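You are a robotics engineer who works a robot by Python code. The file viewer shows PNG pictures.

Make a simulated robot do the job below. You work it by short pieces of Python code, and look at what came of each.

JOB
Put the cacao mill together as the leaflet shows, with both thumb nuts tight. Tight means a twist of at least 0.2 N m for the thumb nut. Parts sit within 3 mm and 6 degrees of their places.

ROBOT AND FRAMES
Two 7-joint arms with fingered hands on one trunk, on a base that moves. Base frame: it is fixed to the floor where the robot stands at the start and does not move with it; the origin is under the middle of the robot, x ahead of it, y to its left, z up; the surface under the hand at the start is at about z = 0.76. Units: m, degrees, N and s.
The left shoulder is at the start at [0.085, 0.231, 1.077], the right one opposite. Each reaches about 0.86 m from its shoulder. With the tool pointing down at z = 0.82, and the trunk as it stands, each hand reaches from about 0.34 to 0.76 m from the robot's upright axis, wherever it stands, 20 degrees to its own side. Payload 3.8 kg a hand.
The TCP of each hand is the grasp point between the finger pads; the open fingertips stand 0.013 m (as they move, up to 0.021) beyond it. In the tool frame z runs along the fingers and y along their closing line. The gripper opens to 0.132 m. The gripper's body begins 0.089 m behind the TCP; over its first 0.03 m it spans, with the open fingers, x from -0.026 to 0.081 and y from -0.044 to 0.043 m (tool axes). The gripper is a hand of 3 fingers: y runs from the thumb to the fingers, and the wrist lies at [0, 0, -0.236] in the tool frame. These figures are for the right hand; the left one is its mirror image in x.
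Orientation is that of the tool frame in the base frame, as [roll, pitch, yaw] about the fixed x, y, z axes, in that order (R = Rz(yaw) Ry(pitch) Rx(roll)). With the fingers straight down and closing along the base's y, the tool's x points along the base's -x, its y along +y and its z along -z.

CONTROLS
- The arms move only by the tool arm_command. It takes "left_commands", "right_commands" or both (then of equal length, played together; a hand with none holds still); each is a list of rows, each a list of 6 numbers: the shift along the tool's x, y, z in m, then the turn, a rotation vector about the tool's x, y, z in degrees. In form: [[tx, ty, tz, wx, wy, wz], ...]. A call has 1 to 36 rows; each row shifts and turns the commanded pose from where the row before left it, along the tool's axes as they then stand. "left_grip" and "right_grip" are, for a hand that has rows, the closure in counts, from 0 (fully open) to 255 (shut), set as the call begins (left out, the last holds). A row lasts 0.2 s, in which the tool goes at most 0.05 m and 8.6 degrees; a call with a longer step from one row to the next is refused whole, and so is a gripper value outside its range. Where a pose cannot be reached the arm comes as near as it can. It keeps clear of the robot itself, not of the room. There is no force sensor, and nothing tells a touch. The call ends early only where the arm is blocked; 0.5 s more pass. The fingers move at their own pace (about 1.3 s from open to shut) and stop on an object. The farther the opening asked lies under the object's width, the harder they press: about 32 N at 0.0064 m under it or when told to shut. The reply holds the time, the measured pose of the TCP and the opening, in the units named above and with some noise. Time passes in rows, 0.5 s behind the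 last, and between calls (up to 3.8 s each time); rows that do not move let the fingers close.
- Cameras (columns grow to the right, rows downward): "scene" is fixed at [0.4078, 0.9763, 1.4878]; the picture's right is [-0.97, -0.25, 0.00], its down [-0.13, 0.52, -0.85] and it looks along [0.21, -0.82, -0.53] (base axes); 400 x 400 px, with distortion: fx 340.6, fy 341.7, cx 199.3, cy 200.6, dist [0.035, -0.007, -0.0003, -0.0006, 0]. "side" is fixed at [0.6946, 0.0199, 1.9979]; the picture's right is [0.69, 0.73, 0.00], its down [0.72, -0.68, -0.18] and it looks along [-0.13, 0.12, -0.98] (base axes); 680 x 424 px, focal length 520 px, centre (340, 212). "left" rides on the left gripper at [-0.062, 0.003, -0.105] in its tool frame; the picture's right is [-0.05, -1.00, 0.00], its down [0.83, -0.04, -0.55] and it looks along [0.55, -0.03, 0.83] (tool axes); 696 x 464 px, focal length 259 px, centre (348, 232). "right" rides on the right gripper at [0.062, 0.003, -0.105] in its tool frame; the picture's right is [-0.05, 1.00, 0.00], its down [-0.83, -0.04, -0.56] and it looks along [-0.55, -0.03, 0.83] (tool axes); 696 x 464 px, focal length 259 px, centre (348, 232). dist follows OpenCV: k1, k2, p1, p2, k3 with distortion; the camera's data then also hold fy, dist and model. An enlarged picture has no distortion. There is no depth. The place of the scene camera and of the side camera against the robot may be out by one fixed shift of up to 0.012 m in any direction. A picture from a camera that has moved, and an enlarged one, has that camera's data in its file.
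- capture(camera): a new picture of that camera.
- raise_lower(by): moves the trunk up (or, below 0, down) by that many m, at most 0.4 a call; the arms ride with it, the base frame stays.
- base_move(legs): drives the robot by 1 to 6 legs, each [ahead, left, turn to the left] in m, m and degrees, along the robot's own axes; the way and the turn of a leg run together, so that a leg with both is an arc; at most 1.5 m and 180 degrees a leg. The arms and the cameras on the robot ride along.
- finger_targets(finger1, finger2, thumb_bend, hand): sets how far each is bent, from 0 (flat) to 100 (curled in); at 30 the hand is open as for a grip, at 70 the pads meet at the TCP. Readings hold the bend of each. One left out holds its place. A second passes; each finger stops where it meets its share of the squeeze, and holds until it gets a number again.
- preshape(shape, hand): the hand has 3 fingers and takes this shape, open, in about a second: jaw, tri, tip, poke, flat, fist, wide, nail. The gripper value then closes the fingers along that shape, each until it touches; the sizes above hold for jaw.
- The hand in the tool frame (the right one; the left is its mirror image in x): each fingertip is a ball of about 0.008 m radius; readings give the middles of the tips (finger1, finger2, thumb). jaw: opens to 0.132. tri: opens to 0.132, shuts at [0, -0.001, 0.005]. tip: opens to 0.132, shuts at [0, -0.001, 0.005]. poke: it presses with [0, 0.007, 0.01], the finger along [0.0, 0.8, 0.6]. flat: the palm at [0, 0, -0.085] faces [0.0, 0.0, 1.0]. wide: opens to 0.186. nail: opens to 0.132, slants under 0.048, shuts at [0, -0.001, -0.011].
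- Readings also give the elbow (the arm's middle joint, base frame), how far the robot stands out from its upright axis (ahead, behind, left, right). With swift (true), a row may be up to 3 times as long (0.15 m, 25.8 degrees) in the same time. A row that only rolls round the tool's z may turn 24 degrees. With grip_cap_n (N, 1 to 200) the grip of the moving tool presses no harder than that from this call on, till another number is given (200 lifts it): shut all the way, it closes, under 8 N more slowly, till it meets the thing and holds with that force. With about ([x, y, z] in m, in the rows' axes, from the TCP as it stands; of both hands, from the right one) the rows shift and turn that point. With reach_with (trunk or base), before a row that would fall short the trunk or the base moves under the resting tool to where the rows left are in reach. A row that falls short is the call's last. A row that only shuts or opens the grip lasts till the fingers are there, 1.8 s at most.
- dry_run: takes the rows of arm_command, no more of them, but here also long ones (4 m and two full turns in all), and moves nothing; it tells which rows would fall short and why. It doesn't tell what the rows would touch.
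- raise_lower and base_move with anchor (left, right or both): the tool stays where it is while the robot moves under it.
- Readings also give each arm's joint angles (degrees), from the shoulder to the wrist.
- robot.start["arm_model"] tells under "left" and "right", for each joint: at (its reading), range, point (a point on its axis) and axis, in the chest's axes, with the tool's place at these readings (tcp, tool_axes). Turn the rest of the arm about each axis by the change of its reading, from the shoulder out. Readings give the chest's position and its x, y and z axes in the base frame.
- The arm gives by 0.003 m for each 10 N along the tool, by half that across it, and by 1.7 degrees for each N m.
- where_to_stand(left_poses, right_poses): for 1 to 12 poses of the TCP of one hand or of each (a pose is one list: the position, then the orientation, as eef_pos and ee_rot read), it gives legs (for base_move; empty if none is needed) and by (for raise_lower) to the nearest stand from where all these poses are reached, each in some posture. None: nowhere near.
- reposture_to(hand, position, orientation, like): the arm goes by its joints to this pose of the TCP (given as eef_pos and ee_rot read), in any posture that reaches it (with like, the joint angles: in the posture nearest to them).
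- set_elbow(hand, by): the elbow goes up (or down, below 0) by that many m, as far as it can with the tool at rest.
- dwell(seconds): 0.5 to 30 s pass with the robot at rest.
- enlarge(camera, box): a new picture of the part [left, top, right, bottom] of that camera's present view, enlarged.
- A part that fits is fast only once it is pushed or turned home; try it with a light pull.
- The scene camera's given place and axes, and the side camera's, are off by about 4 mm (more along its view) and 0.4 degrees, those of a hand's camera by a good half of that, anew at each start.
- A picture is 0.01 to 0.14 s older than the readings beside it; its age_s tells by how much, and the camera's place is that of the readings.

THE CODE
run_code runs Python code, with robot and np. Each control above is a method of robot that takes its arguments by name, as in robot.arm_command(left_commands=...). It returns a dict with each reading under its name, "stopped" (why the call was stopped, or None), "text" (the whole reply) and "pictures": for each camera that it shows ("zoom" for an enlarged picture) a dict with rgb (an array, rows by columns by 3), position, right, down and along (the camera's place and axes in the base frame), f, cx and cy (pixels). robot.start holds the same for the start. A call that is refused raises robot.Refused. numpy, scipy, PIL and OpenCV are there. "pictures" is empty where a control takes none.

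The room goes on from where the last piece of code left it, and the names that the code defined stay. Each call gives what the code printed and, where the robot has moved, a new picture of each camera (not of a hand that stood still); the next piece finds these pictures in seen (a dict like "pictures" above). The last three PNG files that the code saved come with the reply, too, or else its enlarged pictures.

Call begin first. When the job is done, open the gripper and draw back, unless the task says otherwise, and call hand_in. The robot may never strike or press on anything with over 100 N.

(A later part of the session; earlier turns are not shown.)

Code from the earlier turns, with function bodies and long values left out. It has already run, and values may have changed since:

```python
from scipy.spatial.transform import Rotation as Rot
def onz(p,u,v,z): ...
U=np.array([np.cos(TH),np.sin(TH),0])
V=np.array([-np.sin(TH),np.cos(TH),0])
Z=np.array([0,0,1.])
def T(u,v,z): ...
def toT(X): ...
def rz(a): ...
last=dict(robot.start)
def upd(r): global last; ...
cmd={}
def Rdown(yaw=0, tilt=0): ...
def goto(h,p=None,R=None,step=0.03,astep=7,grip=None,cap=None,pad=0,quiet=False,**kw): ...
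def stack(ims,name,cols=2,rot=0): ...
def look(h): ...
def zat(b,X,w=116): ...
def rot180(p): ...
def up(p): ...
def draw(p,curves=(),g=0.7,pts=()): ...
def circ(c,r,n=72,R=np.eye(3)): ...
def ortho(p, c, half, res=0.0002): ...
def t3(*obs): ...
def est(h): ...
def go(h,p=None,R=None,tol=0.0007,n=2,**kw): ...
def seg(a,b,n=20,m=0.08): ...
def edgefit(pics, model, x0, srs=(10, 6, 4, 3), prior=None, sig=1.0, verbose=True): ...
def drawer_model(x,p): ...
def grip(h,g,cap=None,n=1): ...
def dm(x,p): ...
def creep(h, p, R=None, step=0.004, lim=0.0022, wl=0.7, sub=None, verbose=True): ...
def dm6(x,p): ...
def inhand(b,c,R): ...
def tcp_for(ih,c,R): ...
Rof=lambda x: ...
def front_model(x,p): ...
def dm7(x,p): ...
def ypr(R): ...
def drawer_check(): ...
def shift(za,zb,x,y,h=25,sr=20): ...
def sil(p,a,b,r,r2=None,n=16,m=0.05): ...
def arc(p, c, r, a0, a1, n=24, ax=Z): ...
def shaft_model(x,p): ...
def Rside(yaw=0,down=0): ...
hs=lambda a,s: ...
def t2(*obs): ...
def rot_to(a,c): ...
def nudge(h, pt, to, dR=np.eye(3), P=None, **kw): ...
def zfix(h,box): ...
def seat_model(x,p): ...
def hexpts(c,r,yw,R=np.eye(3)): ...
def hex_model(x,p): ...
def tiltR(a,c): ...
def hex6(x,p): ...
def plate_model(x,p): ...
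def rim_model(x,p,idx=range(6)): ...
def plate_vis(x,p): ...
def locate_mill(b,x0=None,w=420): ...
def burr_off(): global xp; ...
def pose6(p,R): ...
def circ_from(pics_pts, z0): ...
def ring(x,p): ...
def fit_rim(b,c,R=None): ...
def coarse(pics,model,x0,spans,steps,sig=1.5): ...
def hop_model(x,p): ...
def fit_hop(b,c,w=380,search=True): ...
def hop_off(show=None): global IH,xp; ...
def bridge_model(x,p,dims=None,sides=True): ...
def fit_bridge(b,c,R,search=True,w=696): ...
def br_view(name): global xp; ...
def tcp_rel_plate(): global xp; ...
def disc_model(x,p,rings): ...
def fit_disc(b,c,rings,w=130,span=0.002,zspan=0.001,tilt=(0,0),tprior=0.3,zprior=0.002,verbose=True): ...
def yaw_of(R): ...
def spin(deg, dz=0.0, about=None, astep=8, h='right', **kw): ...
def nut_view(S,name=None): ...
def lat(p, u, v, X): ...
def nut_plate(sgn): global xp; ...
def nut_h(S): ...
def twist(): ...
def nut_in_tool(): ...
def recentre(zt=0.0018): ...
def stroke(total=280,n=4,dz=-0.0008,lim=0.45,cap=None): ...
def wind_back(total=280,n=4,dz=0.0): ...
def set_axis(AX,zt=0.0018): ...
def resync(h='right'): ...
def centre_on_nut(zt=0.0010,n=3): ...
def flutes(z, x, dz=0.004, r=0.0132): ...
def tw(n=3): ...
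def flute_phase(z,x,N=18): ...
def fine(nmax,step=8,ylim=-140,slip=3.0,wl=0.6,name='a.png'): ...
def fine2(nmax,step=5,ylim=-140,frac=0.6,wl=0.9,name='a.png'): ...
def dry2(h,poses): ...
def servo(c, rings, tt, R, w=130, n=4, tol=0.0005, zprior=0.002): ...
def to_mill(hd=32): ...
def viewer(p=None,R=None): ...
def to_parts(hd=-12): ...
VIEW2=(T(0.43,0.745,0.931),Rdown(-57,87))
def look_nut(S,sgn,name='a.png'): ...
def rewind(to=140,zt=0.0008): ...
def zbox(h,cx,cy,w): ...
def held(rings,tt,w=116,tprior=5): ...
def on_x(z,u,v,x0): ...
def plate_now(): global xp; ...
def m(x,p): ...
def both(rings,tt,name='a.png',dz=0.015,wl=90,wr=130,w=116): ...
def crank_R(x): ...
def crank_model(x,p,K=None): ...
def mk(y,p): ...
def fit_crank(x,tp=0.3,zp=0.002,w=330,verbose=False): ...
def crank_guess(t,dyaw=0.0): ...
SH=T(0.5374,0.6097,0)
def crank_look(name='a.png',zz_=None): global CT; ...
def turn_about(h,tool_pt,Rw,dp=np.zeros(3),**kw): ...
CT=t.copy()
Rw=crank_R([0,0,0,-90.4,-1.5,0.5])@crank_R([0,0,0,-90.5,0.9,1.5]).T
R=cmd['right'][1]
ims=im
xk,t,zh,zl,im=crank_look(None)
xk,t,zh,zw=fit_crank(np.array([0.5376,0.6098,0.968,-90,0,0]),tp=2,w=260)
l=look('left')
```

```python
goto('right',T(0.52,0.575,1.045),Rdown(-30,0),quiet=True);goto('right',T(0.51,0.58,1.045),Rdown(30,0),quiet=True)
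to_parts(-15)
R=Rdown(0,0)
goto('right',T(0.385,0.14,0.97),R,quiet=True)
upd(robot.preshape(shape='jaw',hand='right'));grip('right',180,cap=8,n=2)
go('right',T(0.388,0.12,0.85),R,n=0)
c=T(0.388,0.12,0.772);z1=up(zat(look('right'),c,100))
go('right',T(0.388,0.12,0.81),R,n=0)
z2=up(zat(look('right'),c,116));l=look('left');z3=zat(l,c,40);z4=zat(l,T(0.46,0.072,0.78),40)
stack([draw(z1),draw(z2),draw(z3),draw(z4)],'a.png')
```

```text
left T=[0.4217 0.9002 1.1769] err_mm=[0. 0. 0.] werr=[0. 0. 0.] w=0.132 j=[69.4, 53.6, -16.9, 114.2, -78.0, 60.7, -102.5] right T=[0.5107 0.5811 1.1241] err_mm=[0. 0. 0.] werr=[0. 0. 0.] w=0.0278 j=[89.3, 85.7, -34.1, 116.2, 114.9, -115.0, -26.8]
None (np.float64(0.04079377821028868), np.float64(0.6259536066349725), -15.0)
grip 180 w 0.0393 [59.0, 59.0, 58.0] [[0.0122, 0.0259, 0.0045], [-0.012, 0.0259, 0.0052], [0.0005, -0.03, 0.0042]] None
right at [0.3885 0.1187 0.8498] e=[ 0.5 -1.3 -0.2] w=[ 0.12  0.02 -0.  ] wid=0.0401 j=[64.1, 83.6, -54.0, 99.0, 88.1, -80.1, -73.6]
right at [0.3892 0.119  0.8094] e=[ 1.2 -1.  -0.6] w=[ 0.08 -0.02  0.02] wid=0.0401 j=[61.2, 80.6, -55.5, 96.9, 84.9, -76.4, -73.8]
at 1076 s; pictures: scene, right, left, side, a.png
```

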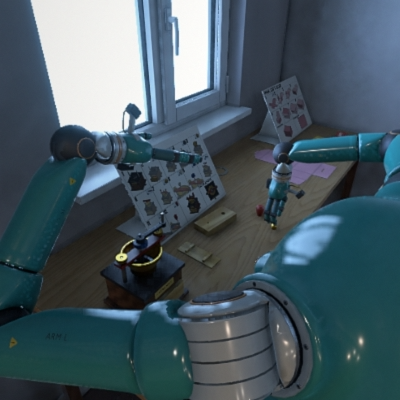

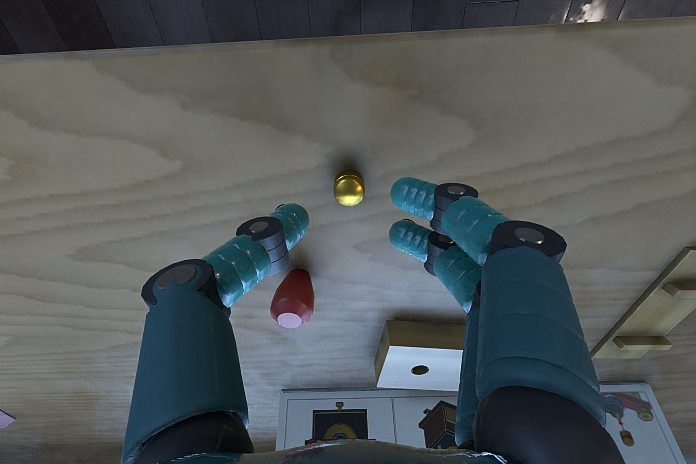

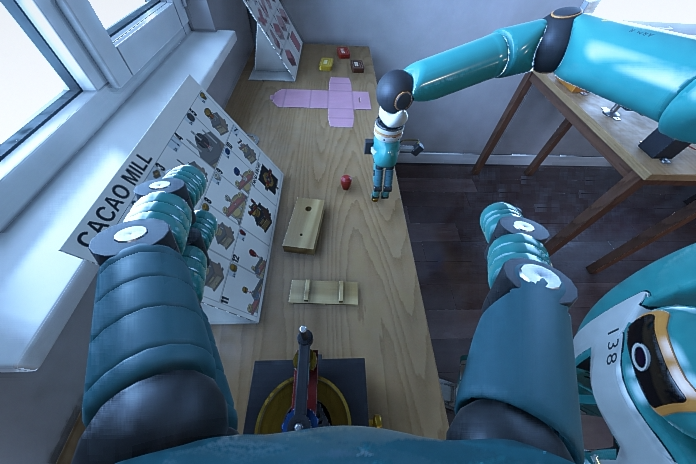

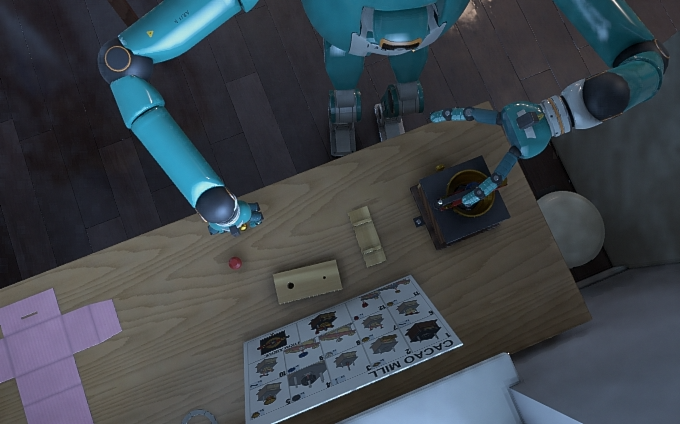

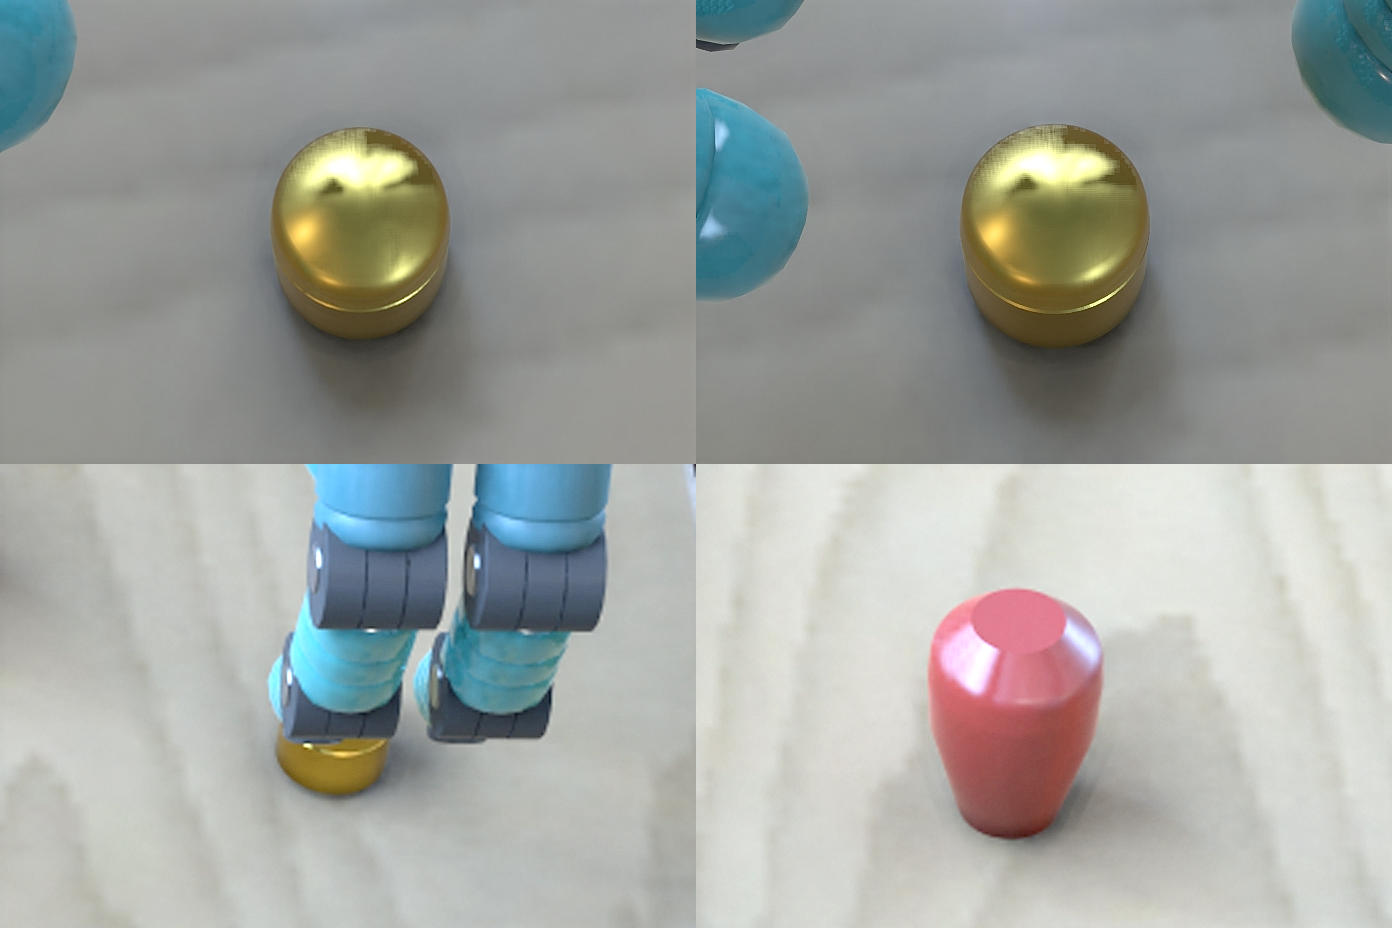

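```python
go('right',T(0.37,0.06,0.83),R,n=0)
l=look('left');z3=zat(l,c,36);z5=up(zat(look('right'),c,100))
stack([draw(z3),draw(z5)],'a.png')
for z_,pts in ((z1,[(361,338),(360,309),(272,225),(450,222)]),(z2,[(1057-696,347),(1056-696,313),(961-696,218),(1150-696,218)])):
    print([toT(onz(z_,*pts[0],0.7605))],np.linalg.norm(onz(z_,*pts[2],0.773)-onz(z_,*pts[3],0.773)),toT((onz(z_,*pts[2],0.773)+onz(z_,*pts[3],0.773))/2))
```

```text
right at [0.3703 0.0587 0.8302] e=[ 0.3 -1.3  0.2] w=[ 0.15 -0.05 -0.  ] wid=0.0401 j=[59.3, 85.5, -54.8, 90.6, 90.1, -75.4, -85.0]
[array([0.38  , 0.119 , 0.7605])] 0.018438940749439813 [0.3881 0.1185 0.773 ]
[array([0.38  , 0.1189, 0.7605])] 0.0184743698135838 [0.3885 0.1186 0.773 ]
at 1077 s; pictures: scene, right, side, a.png
```

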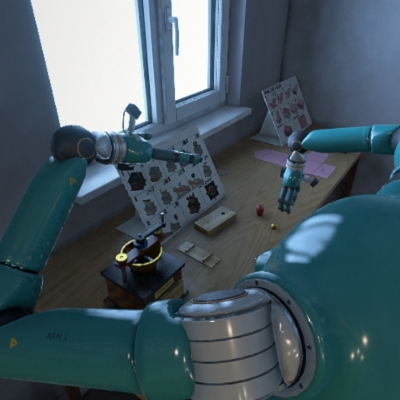

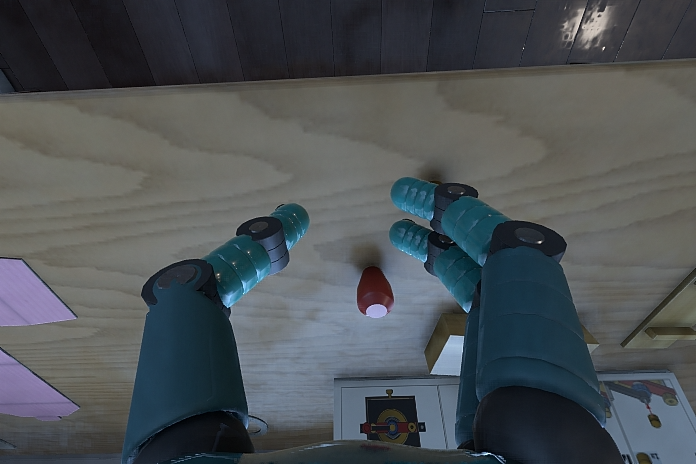

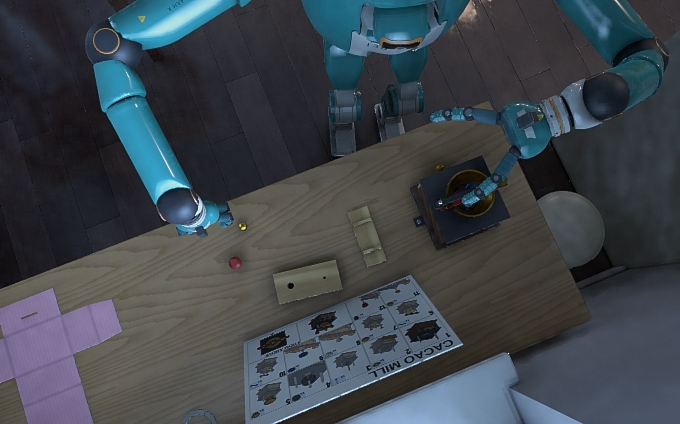

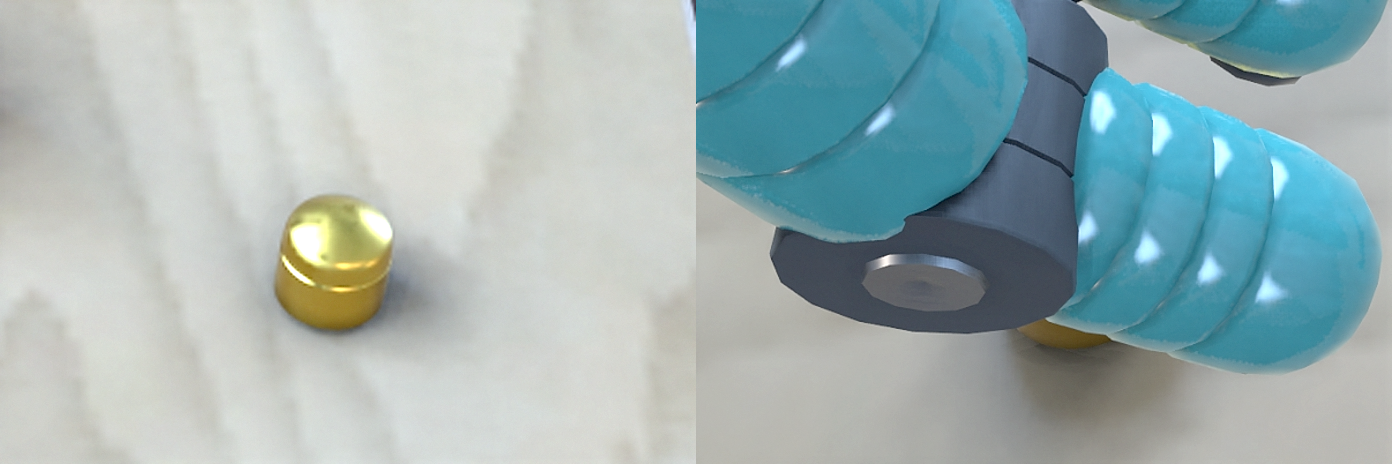

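```python
def cap_model(x,p,K):
    Rt=tiltR(x[3],x[4]);c=T(*x[:3]);n=Rt@Z
    return [arc(p,c+n*0.0005,K[0],-55,55,22,n),arc(p,c+n*K[1],0.0092,-65,65,26,n),arc(p,c+n*K[2],K[3],100,260,32,n)]
def mk(y,p):
    i=0 if p is z1 else 2
    return cap_model([y[i],y[i+1],0.760,0,0],p,[0.0090,y[4],y[5],y[6]])
y0=[0.3886,0.1186,0.3888,0.1186,0.0093,0.014,0.009]
y=edgefit([z1,z2],mk,y0,srs=(5,3,2),prior=[.002,.002,.002,.002,.002,.002,.0005]);print(y*1e3)
KC=[0.0090,*y[4:]]
stack([draw(q,mk(y,q)) for q in (z1,z2)],'a.png')
```

```text
fit [0.3889 0.1187 0.3889 0.1187 0.0104 0.015  0.009 ] med px 0.23 inl 0.99
[388.9264 118.6599 388.8592 118.6787  10.391   15.0115   8.9692]
at 1077 s; pictures: a.png
```

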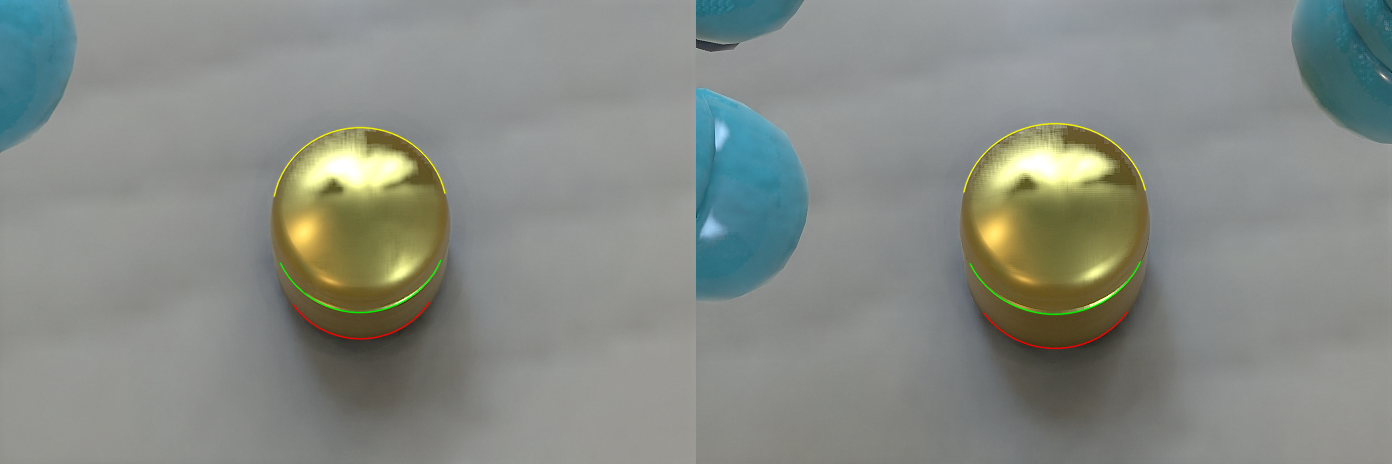

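```python
def fit_cap(c,tp=0.3,zp=0.0007,w=116,pr=True):
    b=look('right');z=up(zat(b,c+Z*0.008,w));m=lambda x,p:cap_model(x,p,KC);x=[*toT(c),0,0]
    x=coarse([z],m,x,[.002,.002,0,0,0],[.0003,.0003,.001,1,1],sig=2)
    x=edgefit([z],m,x,srs=(5,3,2.5),prior=[.01,.01,zp,tp,tp],verbose=False)
    P,Q=b['tcp'];t=Q.T@(T(*x[:3])-P)
    if pr: print('cap base in tool',np.round(t*1e3,1),np.round(x,4),'lag',np.round(toT(P-cmd['right'][0])*1e3,1),'wid',last['right_width'])
    return x,t,z
c=T(0.3889,0.1187,0.760);KT=np.array([0,0.0028,0.016])
go('right',c-R@KT+Z*0.04,R,n=0,grip=195)
go('right',c-R@KT+Z*0.02,R,n=1,step=0.01)
x,t,z=fit_cap(c)
goto('right',cmd['right'][0]+R@(t-KT)+Z*0.003,R,step=0.008,quiet=True,pad=1)
x,t,z=fit_cap(c)
goto('right',cmd['right'][0]+R@(t-KT),R,step=0.008,quiet=True,pad=1)
x,t,z=fit_cap(c)
stack([draw(z,cap_model(x,z,KC))],'a.png',cols=1)
```

```text
right at [0.3902 0.116  0.816 ] e=[1.3 0.1 0. ] w=[ 0.04 -0.05 -0.01] wid=0.0312 j=[61.0, 80.3, -55.5, 95.8, 85.1, -76.8, -74.7]
right at [0.3892 0.1152 0.7957] e=[ 0.3 -0.7 -0.3] w=[ 0.1  -0.06 -0.02] wid=0.0321 j=[59.5, 78.8, -56.2, 94.8, 83.6, -74.9, -74.8]
cap base in tool [-0.4  2.8 36.1] [ 0.3897  0.1181  0.7596 -0.0498 -0.0183] lag [ 0.3 -0.7 -0.3] wid 0.0321
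cap base in tool [-0.4  3.8 19.3] [0.3892 0.1191 0.7595 0.0137 0.0029] lag [-0.5 -0.6 -0.1] wid 0.0321
cap base in tool [ 0.2  3.1 15.7] [ 0.389   0.1189  0.7592 -0.0777  0.0432] lag [-0.5 -1.2 -0.6] wid 0.0321
at 1081 s; pictures: scene, right, side, a.png
```

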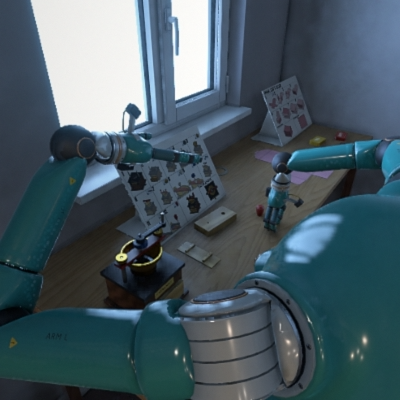

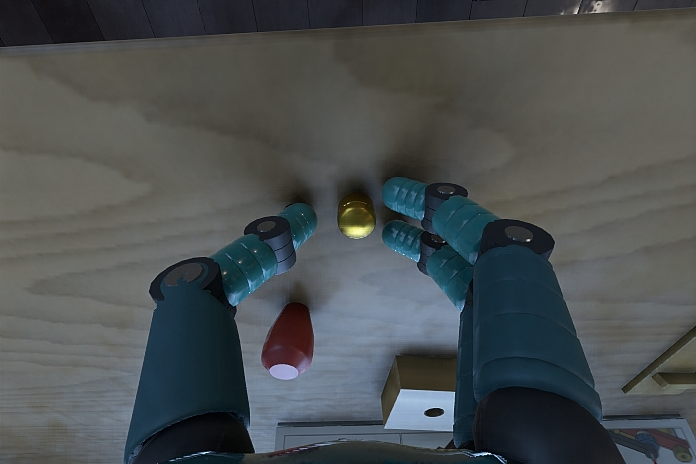

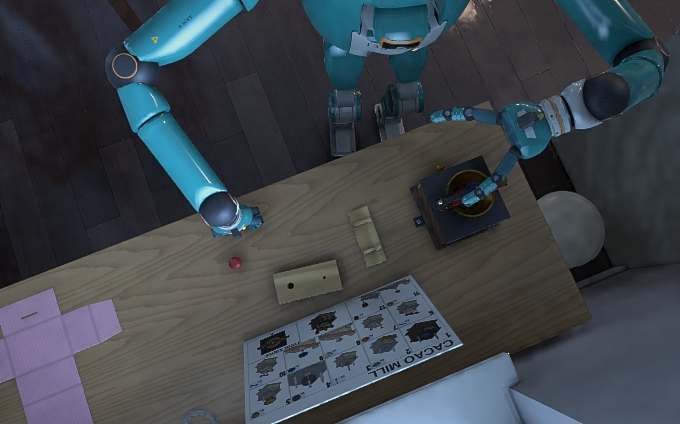

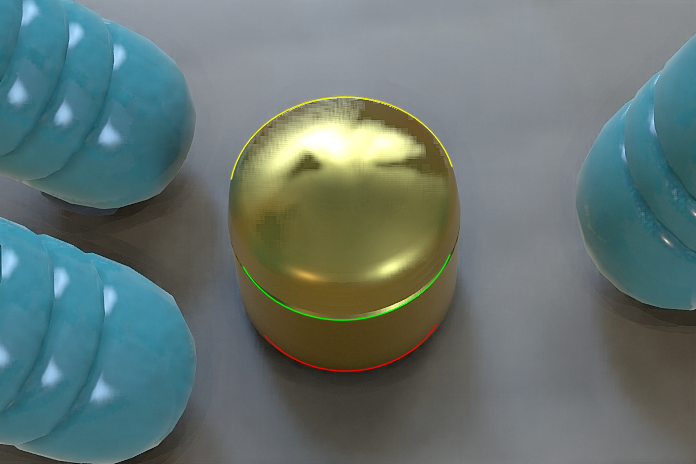

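```python
grip('right',255,cap=8,n=3)
def cap_held(tp=4):
    global KT
    P,Q=est('right');x,t,z=fit_cap(P+Q@KT,tp=tp,zp=0.002);KT=t;return x,t,z
KT=t.copy();x,t,z=cap_held();ims=[draw(z,cap_model(x,z,KC))]
goto('right',cmd['right'][0]+Z*0.005,R,step=0.004,quiet=True)
for i in range(2):
    x,t,z=cap_held();upd(robot.dwell(seconds=6))
x,t,z=cap_held();print(last['right_fingertips'])
stack(ims+[draw(z,cap_model(x,z,KC))],'a.png')
```

```text
grip 255 w 0.0116 [68.0, 68.0, 66.0] [[0.0118, 0.0107, 0.0054], [-0.0118, 0.0118, 0.0055], [-0.0003, -0.0152, 0.003]] None
cap base in tool [ 0.1  0.4 15.1] [ 0.3892  0.1161  0.76   -1.9711 -3.6218] lag [-0.3 -1.1 -0.4] wid 0.0116
cap base in tool [ 0.1  0.5 15.2] [ 0.3895  0.1161  0.7659 -2.0216 -2.7855] lag [-0.1 -1.4  0.5] wid 0.0116
cap base in tool [ 0.1  0.4 15.2] [ 0.3895  0.1161  0.7657 -1.9903 -3.3719] lag [-0.1 -1.2  0.3] wid 0.0116
cap base in tool [ 0.1  0.3 15.2] [ 0.3895  0.116   0.7657 -1.3817 -3.4818] lag [-0.1 -1.2  0.3] wid 0.0117
[[0.0118, 0.0107, 0.0054], [-0.0118, 0.0118, 0.0055], [-0.0003, -0.0152, 0.003]]
at 1095 s; pictures: scene, right, side, a.png
```

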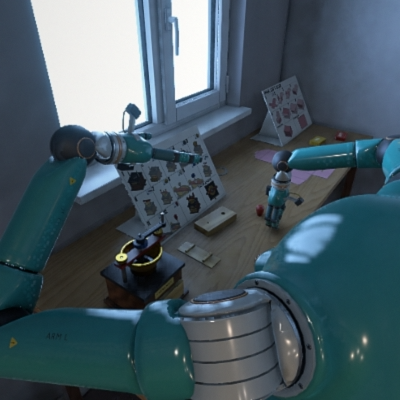

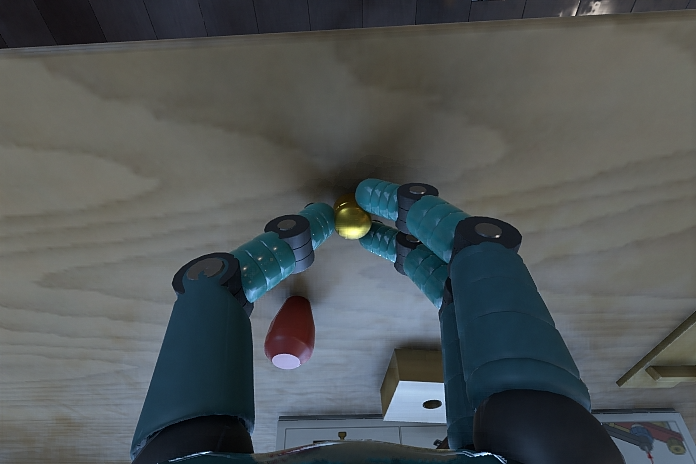

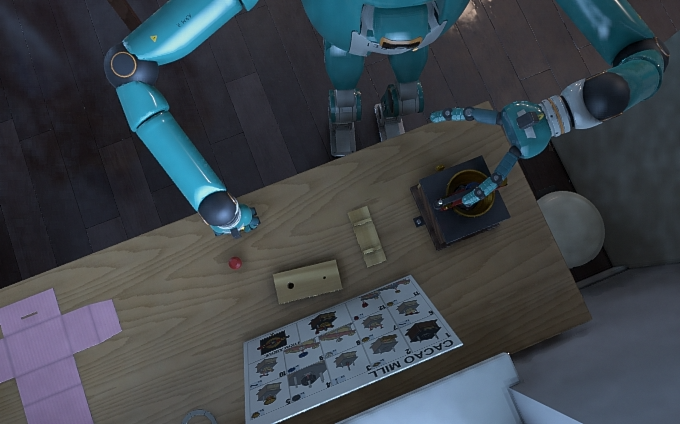

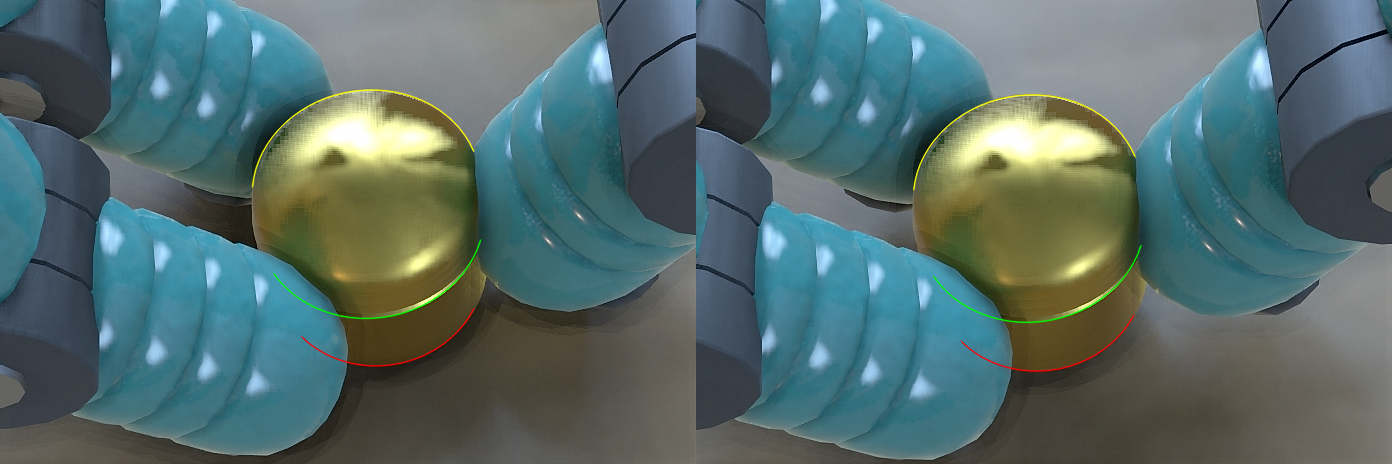

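```python
resync();goto('right',cmd['right'][0]+Z*0.06,R,step=0.012,quiet=True)
goto('right',T(0.38,0.17,0.98),R,quiet=True,step=0.025);goto('right',T(0.345,0.25,1.15),Rdown(-15,0),step=0.025)
x,t,z=cap_held()
to_mill();viewer(*VIEW2)
x,t,z=cap_held()
R=Rdown(-60,0)
print(dry2('right',[(SH+Z*1.05,Rdown(-10,0)),(SH+Z*1.02,R),(SH+Z*0.98,R)])[:200])
goto('right',SH+Z*1.035-R@KT,Rdown(-20,0),quiet=True);goto('right',SH+Z*1.01-R@KT,R,quiet=True)
go('right',SH+Z*0.985-R@KT,R,step=0.01,n=1)
x,t,z=cap_held();l=look('left');zl=zat(l,SH+Z*0.985,90)
stack([draw(up(zat(look('right'),SH+Z*0.975,170))),draw(zl)],'a.png')
```

```text
right T=[0.3441 0.2511 1.1509] err_mm=[-0.9  1.1  0.9] werr=[-0.2 -0.  -0. ] w=0.0111 j=[106.8, 85.4, -53.7, 109.9, 116.5, -111.7, -33.3]
cap base in tool [ 0.   0.6 14.7] [ 0.3444  0.2522  1.1354 -0.9973 -4.2363] lag [-0.7  1.6  0.1] wid 0.0111
None (np.float64(0.04082825880795737), np.float64(0.627253149280823), 32.900000000000006)
right T=[0.5216 0.6016 1.0709] err_mm=[0. 0. 0.] werr=[0. 0. 0.] w=0.0111 j=[114.2, 90.0, -44.6, 114.9, 120.1, -115.7, -28.0] left T=[0.4199 0.9028 1.1   ] err_mm=[0. 0. 0.] werr=[0. 0. 0.] w=0.132 j=[78.2, 58.0, -12.4, 121.0, -79.6, 61.4, -95.8]
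left at [0.4283 0.7449 0.9305] e=[-1.7 -0.1 -0.5] w=[-0.33  0.13 -0.13] wid=0.132 j=[54.0, 31.8, -31.2, 121.7, -92.3, 41.4, -125.1]
cap base in tool [-0.4  0.5 15.6] [ 0.5221  0.6019  1.0542 -2.5606 -4.0468] lag [ 0.4 -0.3 -1.1] wid 0.0111
every row is in reach
right fingertips at the last pose, as now bent (base frame): [[0.731, 0.39, 0.973], [0.735, 0.367, 0.973], [0.708, 0.374, 0.975]]
right at [0.5377 0.6102 1.0009] e=[0.9 0.4 0.3] w=[ 0.32 -0.12  0.05] wid=0.011 j=[113.0, 94.3, -58.5, 120.2, 113.7, -101.7, 60.0]
cap base in tool [-0.2  0.8 14.9] [ 0.5384  0.6105  0.986   1.8689 -3.108 ] lag [0.9 0.4 0.3] wid 0.011
at 1113 s; pictures: scene, right, left, side, a.png
```

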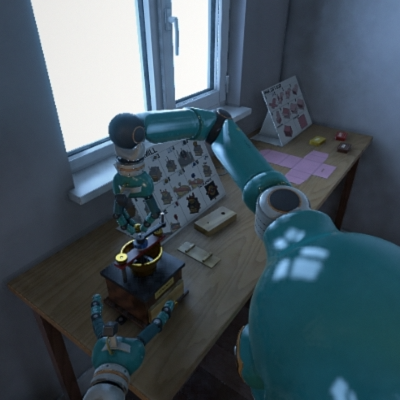

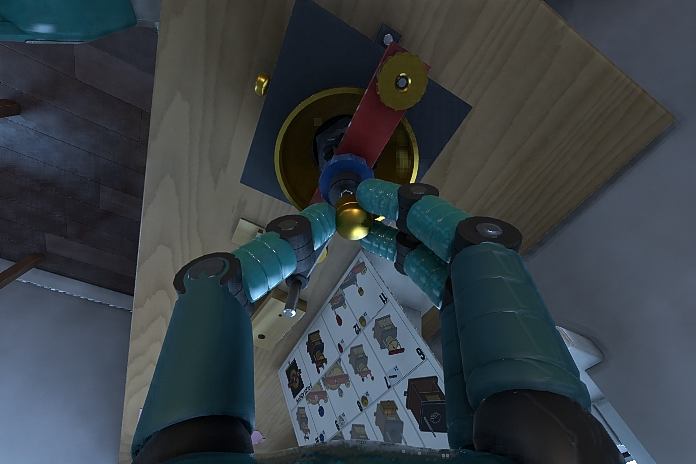

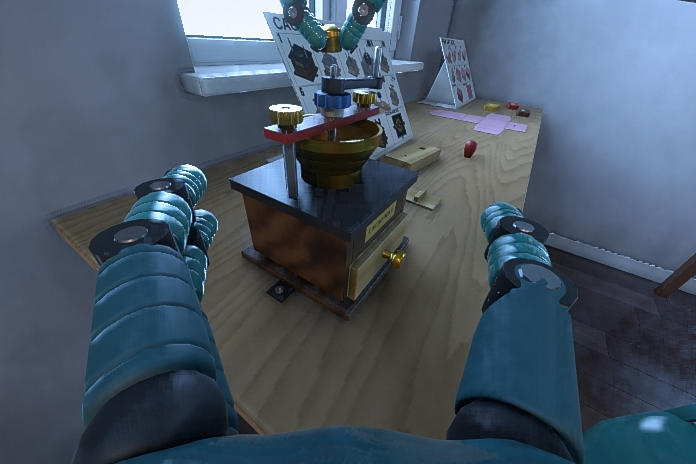

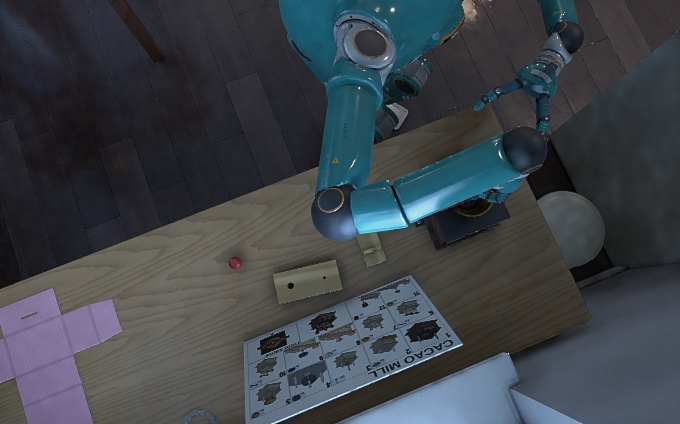

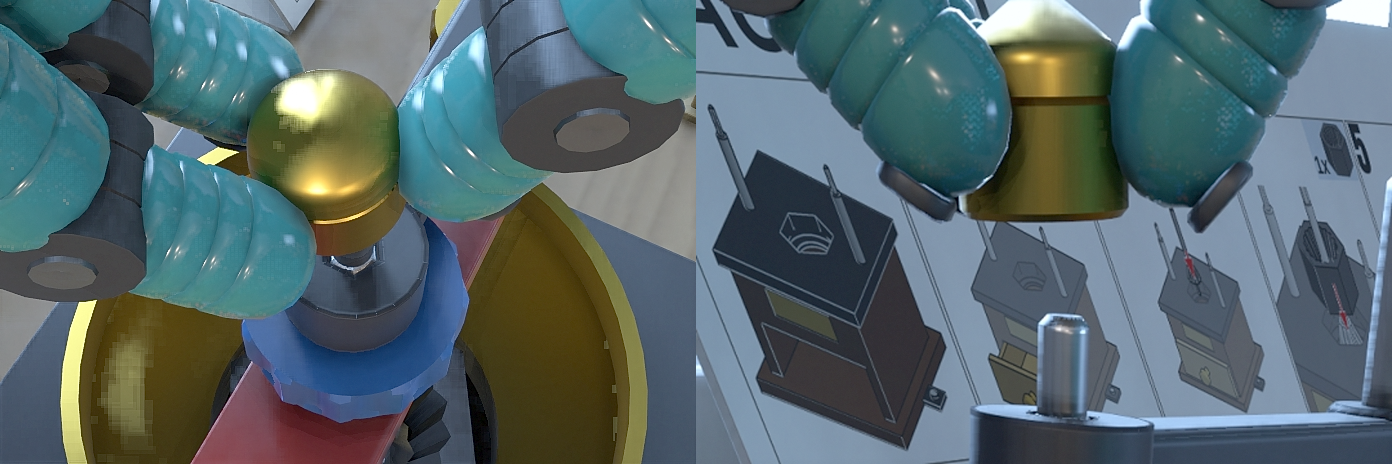

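```python
n=tiltR(x[3],x[4])@Z;P,Q=est('right');print('axis in tool',np.degrees(Q.T@n)[:2])
ax_t=np.array([np.radians(np.degrees(Q.T@n)[0])*0.8,np.radians(4.6),-1]);ax_t/=np.linalg.norm(ax_t)
nw=Q@ax_t;k=np.cross(nw,Z);Rw=Rot.from_rotvec(k/np.linalg.norm(k)*np.arcsin(np.linalg.norm(k))).as_matrix()
e,_,n2=lat(zl,1044-696,215,SH);e2,_,_=lat(zl,1063-696,318,SH);print(e,e2,toT(n2))
turn_about('right',KT,Rw,dp=n2*(e2-e)-Z*0.004,pad=1);R=cmd['right'][1]
def cap_look(name='a.png',wl=80):
    x,t,z=cap_held();pl=plate_now();print('cap by plate',np.round((x[:3]-pl[:3])*1e3,1))
    zr=up(zat(look('right'),SH+Z*0.972,150));zl=zat(look('left'),SH+Z*0.981,wl);ims=[draw(zr,cap_model(x,zr,KC)),draw(zl)]
    if name: stack(ims,name)
    return x,t,zr,zl,ims
x,t,zr,zl,_=cap_look()
```

```text
axis in tool [1.969  3.4293]
-0.0007907706982816901 0.0015853463834854173 [-0.8099 -0.5865  0.    ]
cap base in tool [-0.2  0.5 14.8] [ 0.5348  0.6083  0.9833 -0.4561 -0.9932] lag [-0.6 -0.1  1.5] wid 0.011
cap by plate [ -1.   -0.6 112.2]
at 1113 s; pictures: scene, right, side, a.png
```

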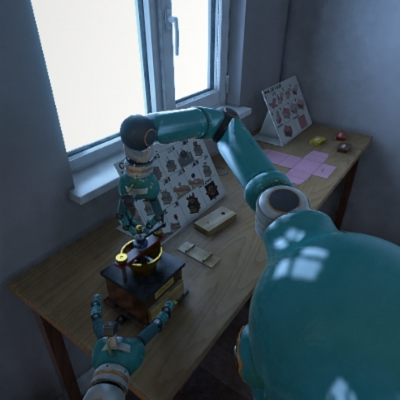

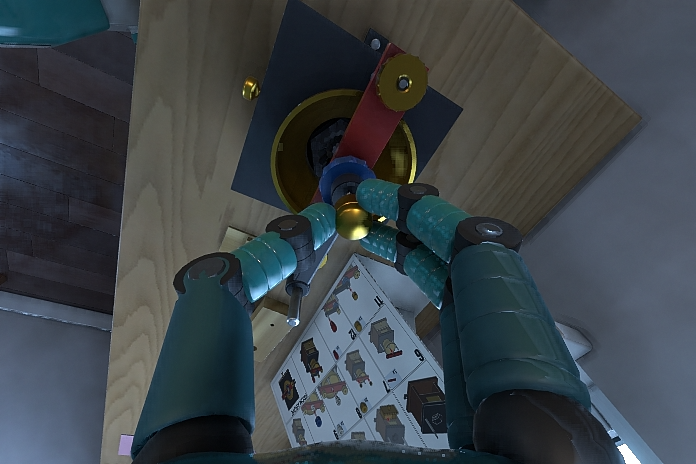

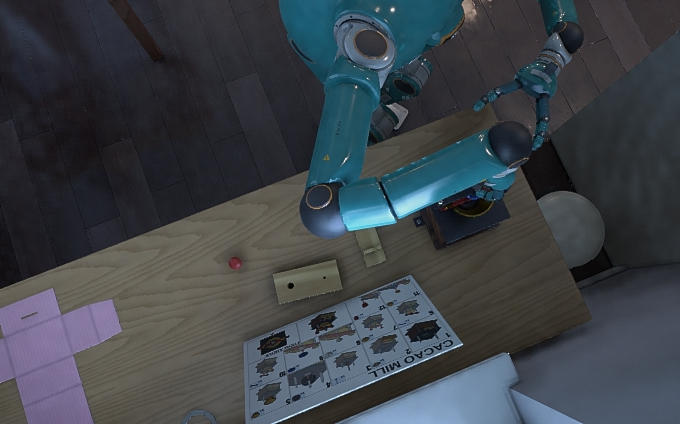

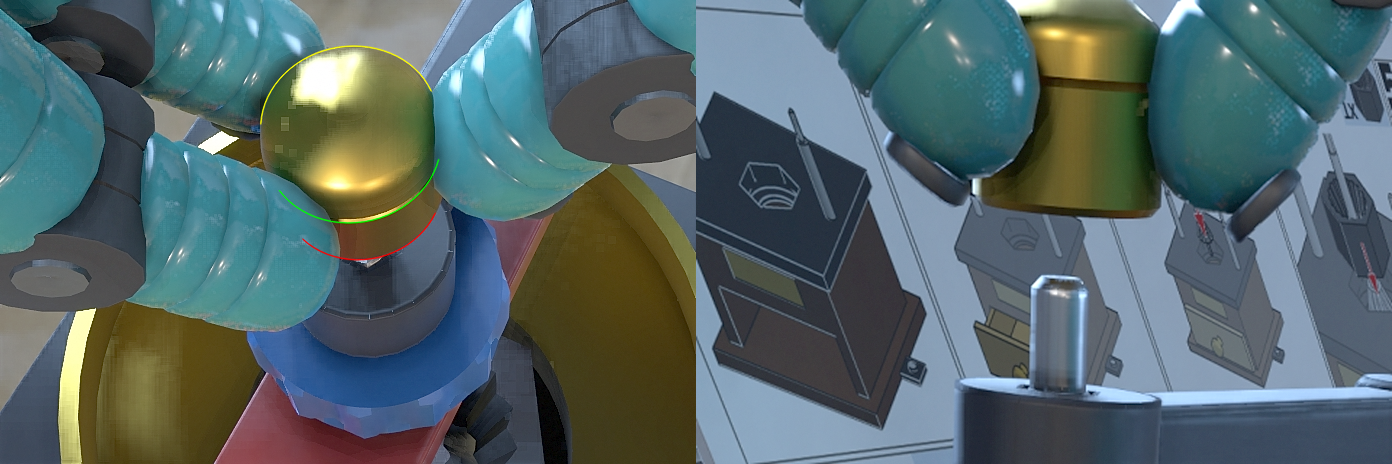

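```python
pl=plate_now();zhub=pl[2]+0.0979
def mh(y,p): return [arc(p,T(y[0],y[1],zhub-0.0007),0.01088,-45,100,50),arc(p,T(y[0],y[1],zhub-0.0130),0.01088,-45,60,40)]
y=coarse([zr],mh,[pl[0]-0.0005,pl[1]-0.001],[.002,.002],[.0002,.0002],sig=1.5)
y=edgefit([zr],mh,y,srs=(3,2),prior=[.003,.003]);print('hub',y,'cap-hub',(x[:2]-y)*1e3,'cap z - plate',x[2]-pl[2])
stack([draw(zr,mh(y,zr))],'a.png',cols=1)
```

```text
fit [0.5359 0.6076] med px 0.09 inl 0.83
hub [0.5359 0.6076] cap-hub [-1.0454  0.7234] cap z - plate 0.11220057796750738
at 1113 s; pictures: a.png
```

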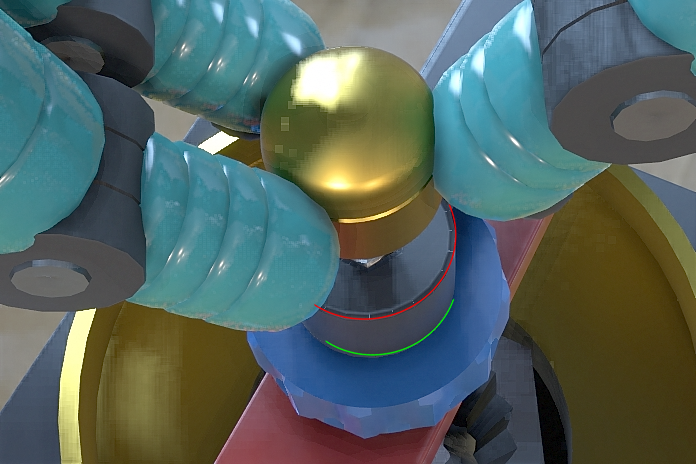

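```python
def cap_off(x,zr):
    global zhub
    pl=plate_now();zhub=pl[2]+0.0979
    y=coarse([zr],mh,[pl[0],pl[1]-0.0012],[.0015,.0015],[.0002,.0002],sig=1.5)
    y=edgefit([zr],mh,y,srs=(3,2),prior=[.003,.003],verbose=False);print('   cap-hub',np.round((x[:2]-y)*1e3,1),'gap',round((x[2]-zhub)*1e3,1));return x[:2]-y
goto('right',cmd['right'][0]+U*0.00105-V*0.00075-Z*0.0035,R,quiet=True,pad=1)
x,t,zr,zl,ims=cap_look(None);d=cap_off(x,zr)
if np.linalg.norm(d)<0.002: goto('right',cmd['right'][0]-U*d[0]-V*d[1]-Z*0.0015,R,quiet=True,pad=1)
x,t,zr,zl,im=cap_look(None);d=cap_off(x,zr)
stack(ims+im,'a.png')
```

```text
cap base in tool [-0.2  0.6 14.7] [ 0.5368  0.6082  0.9799 -0.5721 -0.85  ] lag [0.2 0.5 1.5] wid 0.011
cap by plate [  0.7  -1.2 108.6]
   cap-hub [0.6 0.3] gap 10.7
cap base in tool [-0.2  0.6 14.8] [ 0.5365  0.6083  0.9777 -0.4839 -0.942 ] lag [0.6 0.8 0.9] wid 0.011
cap by plate [  0.9  -0.8 107.1]
   cap-hub [0.5 0.2] gap 9.2
at 1115 s; pictures: scene, right, side, a.png
```

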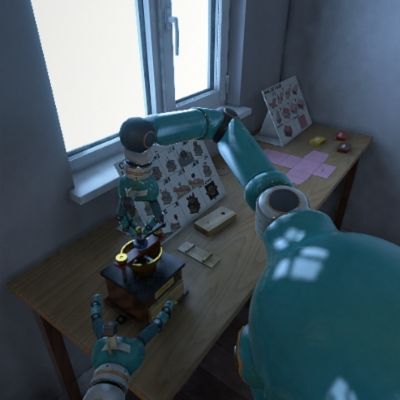

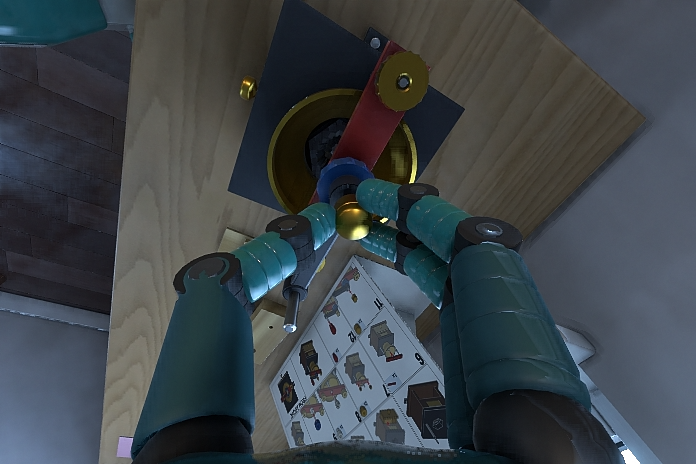

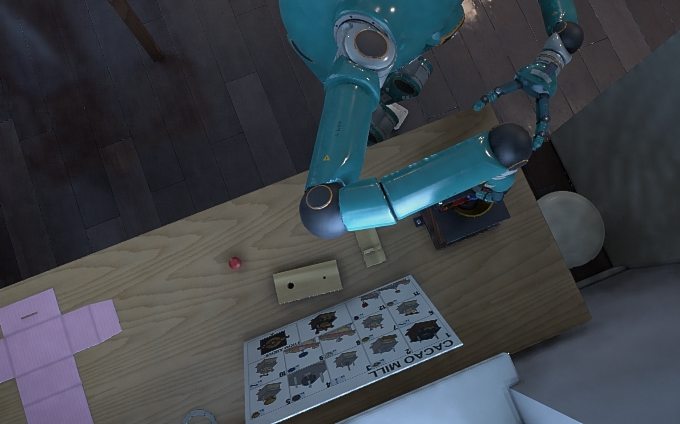

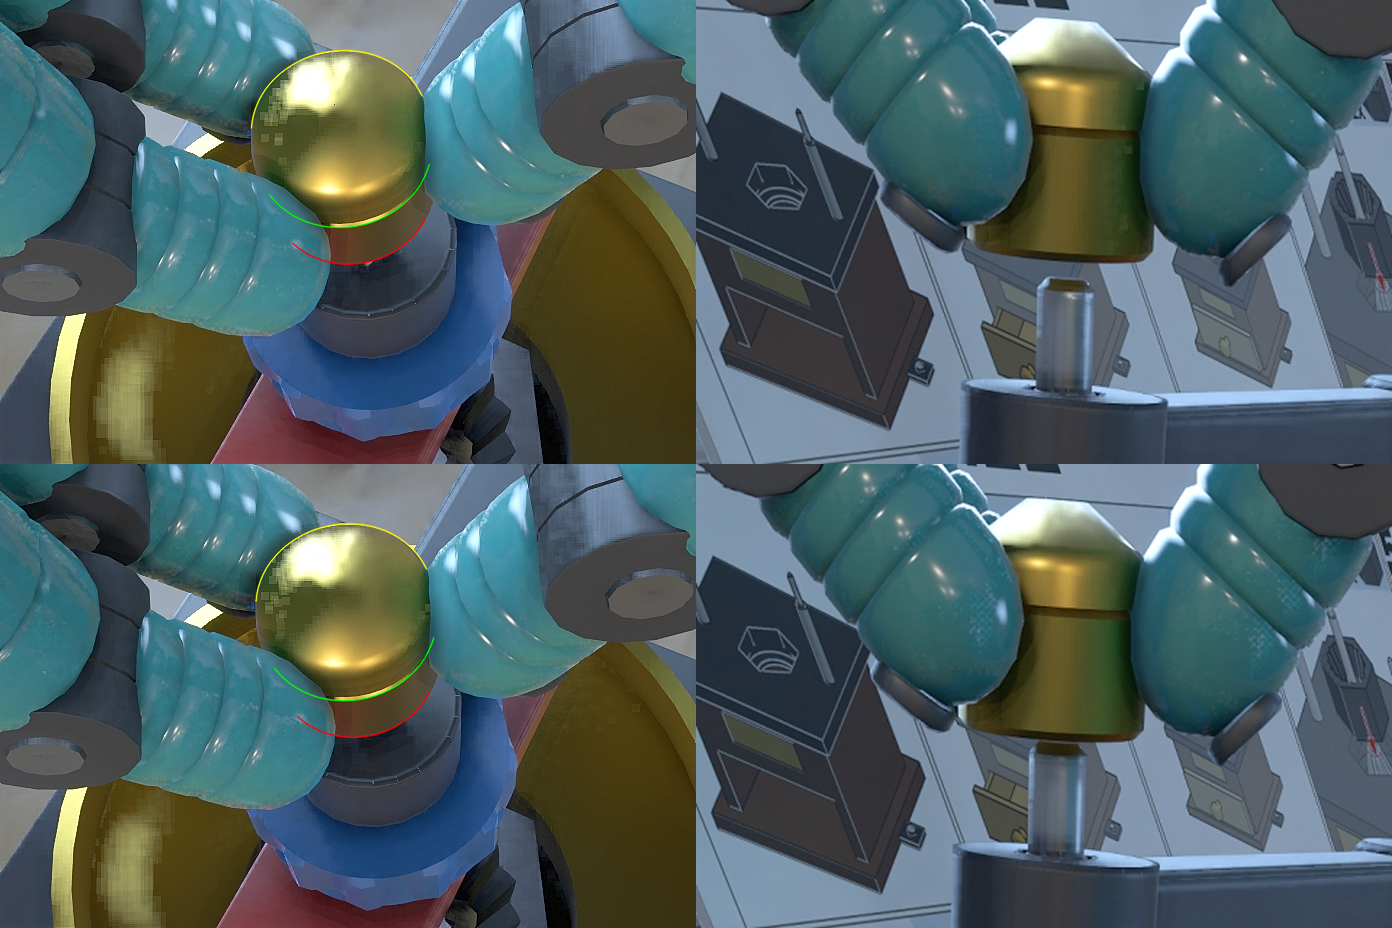

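```python
goto('right',cmd['right'][0]-U*0.0006-V*0.0004,R,quiet=True,pad=1)
x,t,zr,zl,im=cap_look(None);d=cap_off(x,zr);K0=t.copy();ims=im
for i in range(5):
    goto('right',cmd['right'][0]-Z*0.0015,R,quiet=True,pad=1)
    x,t,zr,zl,im=cap_look(None);d=cap_off(x,zr);ims=ims[-2:]+im
    if t[2]<K0[2]-0.0012 or abs(x[3])>4 or abs(x[4])>4: print('shifted');break
stack(ims,'a.png')
```

```text
cap base in tool [-0.2  0.6 14.7] [ 0.5355  0.6076  0.9781 -0.8933 -0.7732] lag [0.1 0.5 1.2] wid 0.011
cap by plate [ -0.5  -1.8 107. ]
   cap-hub [-0.6 -0.6] gap 9.0
cap base in tool [-0.2  0.5 14.8] [ 0.5366  0.6065  0.9758 -0.5095 -1.0603] lag [ 1.2 -0.5  0.6] wid 0.011
cap by plate [ -0.1  -2.5 105.6]
   cap-hub [-0.3 -1.6] gap 7.8
cap base in tool [ 0.   0.7 14.6] [0.5367 0.6068 0.9759 0.139  0.5083] lag [ 1.4 -0.5  2. ] wid 0.0111
cap by plate [ -0.2  -2.2 104.7]
   cap-hub [-0.3 -1. ] gap 6.8
cap base in tool [ 0.2  1.  14.6] [0.5356 0.6081 0.9738 0.2177 0.835 ] lag [0.  0.5 1.3] wid 0.011
cap by plate [ -0.7  -1.9 102.7]
   cap-hub [-0.4 -0.7] gap 4.8
cap base in tool [ 0.   0.8 14.6] [ 0.536   0.6075  0.973   0.3952 -0.0451] lag [0.6 0.2 1.9] wid 0.011
cap by plate [ -0.6  -1.8 101.7]
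   cap-hub [-0.4 -0.7] gap 3.8
cap base in tool [-0.1  0.8 14.6] [ 0.5367  0.607   0.9701  0.2655 -0.4247] lag [ 1.2 -0.2  0.7] wid 0.011
cap by plate [-0.5 -1.7 99.5]
   cap-hub [-0.3 -0.6] gap 1.6
at 1118 s; pictures: scene, right, side, a.png
```

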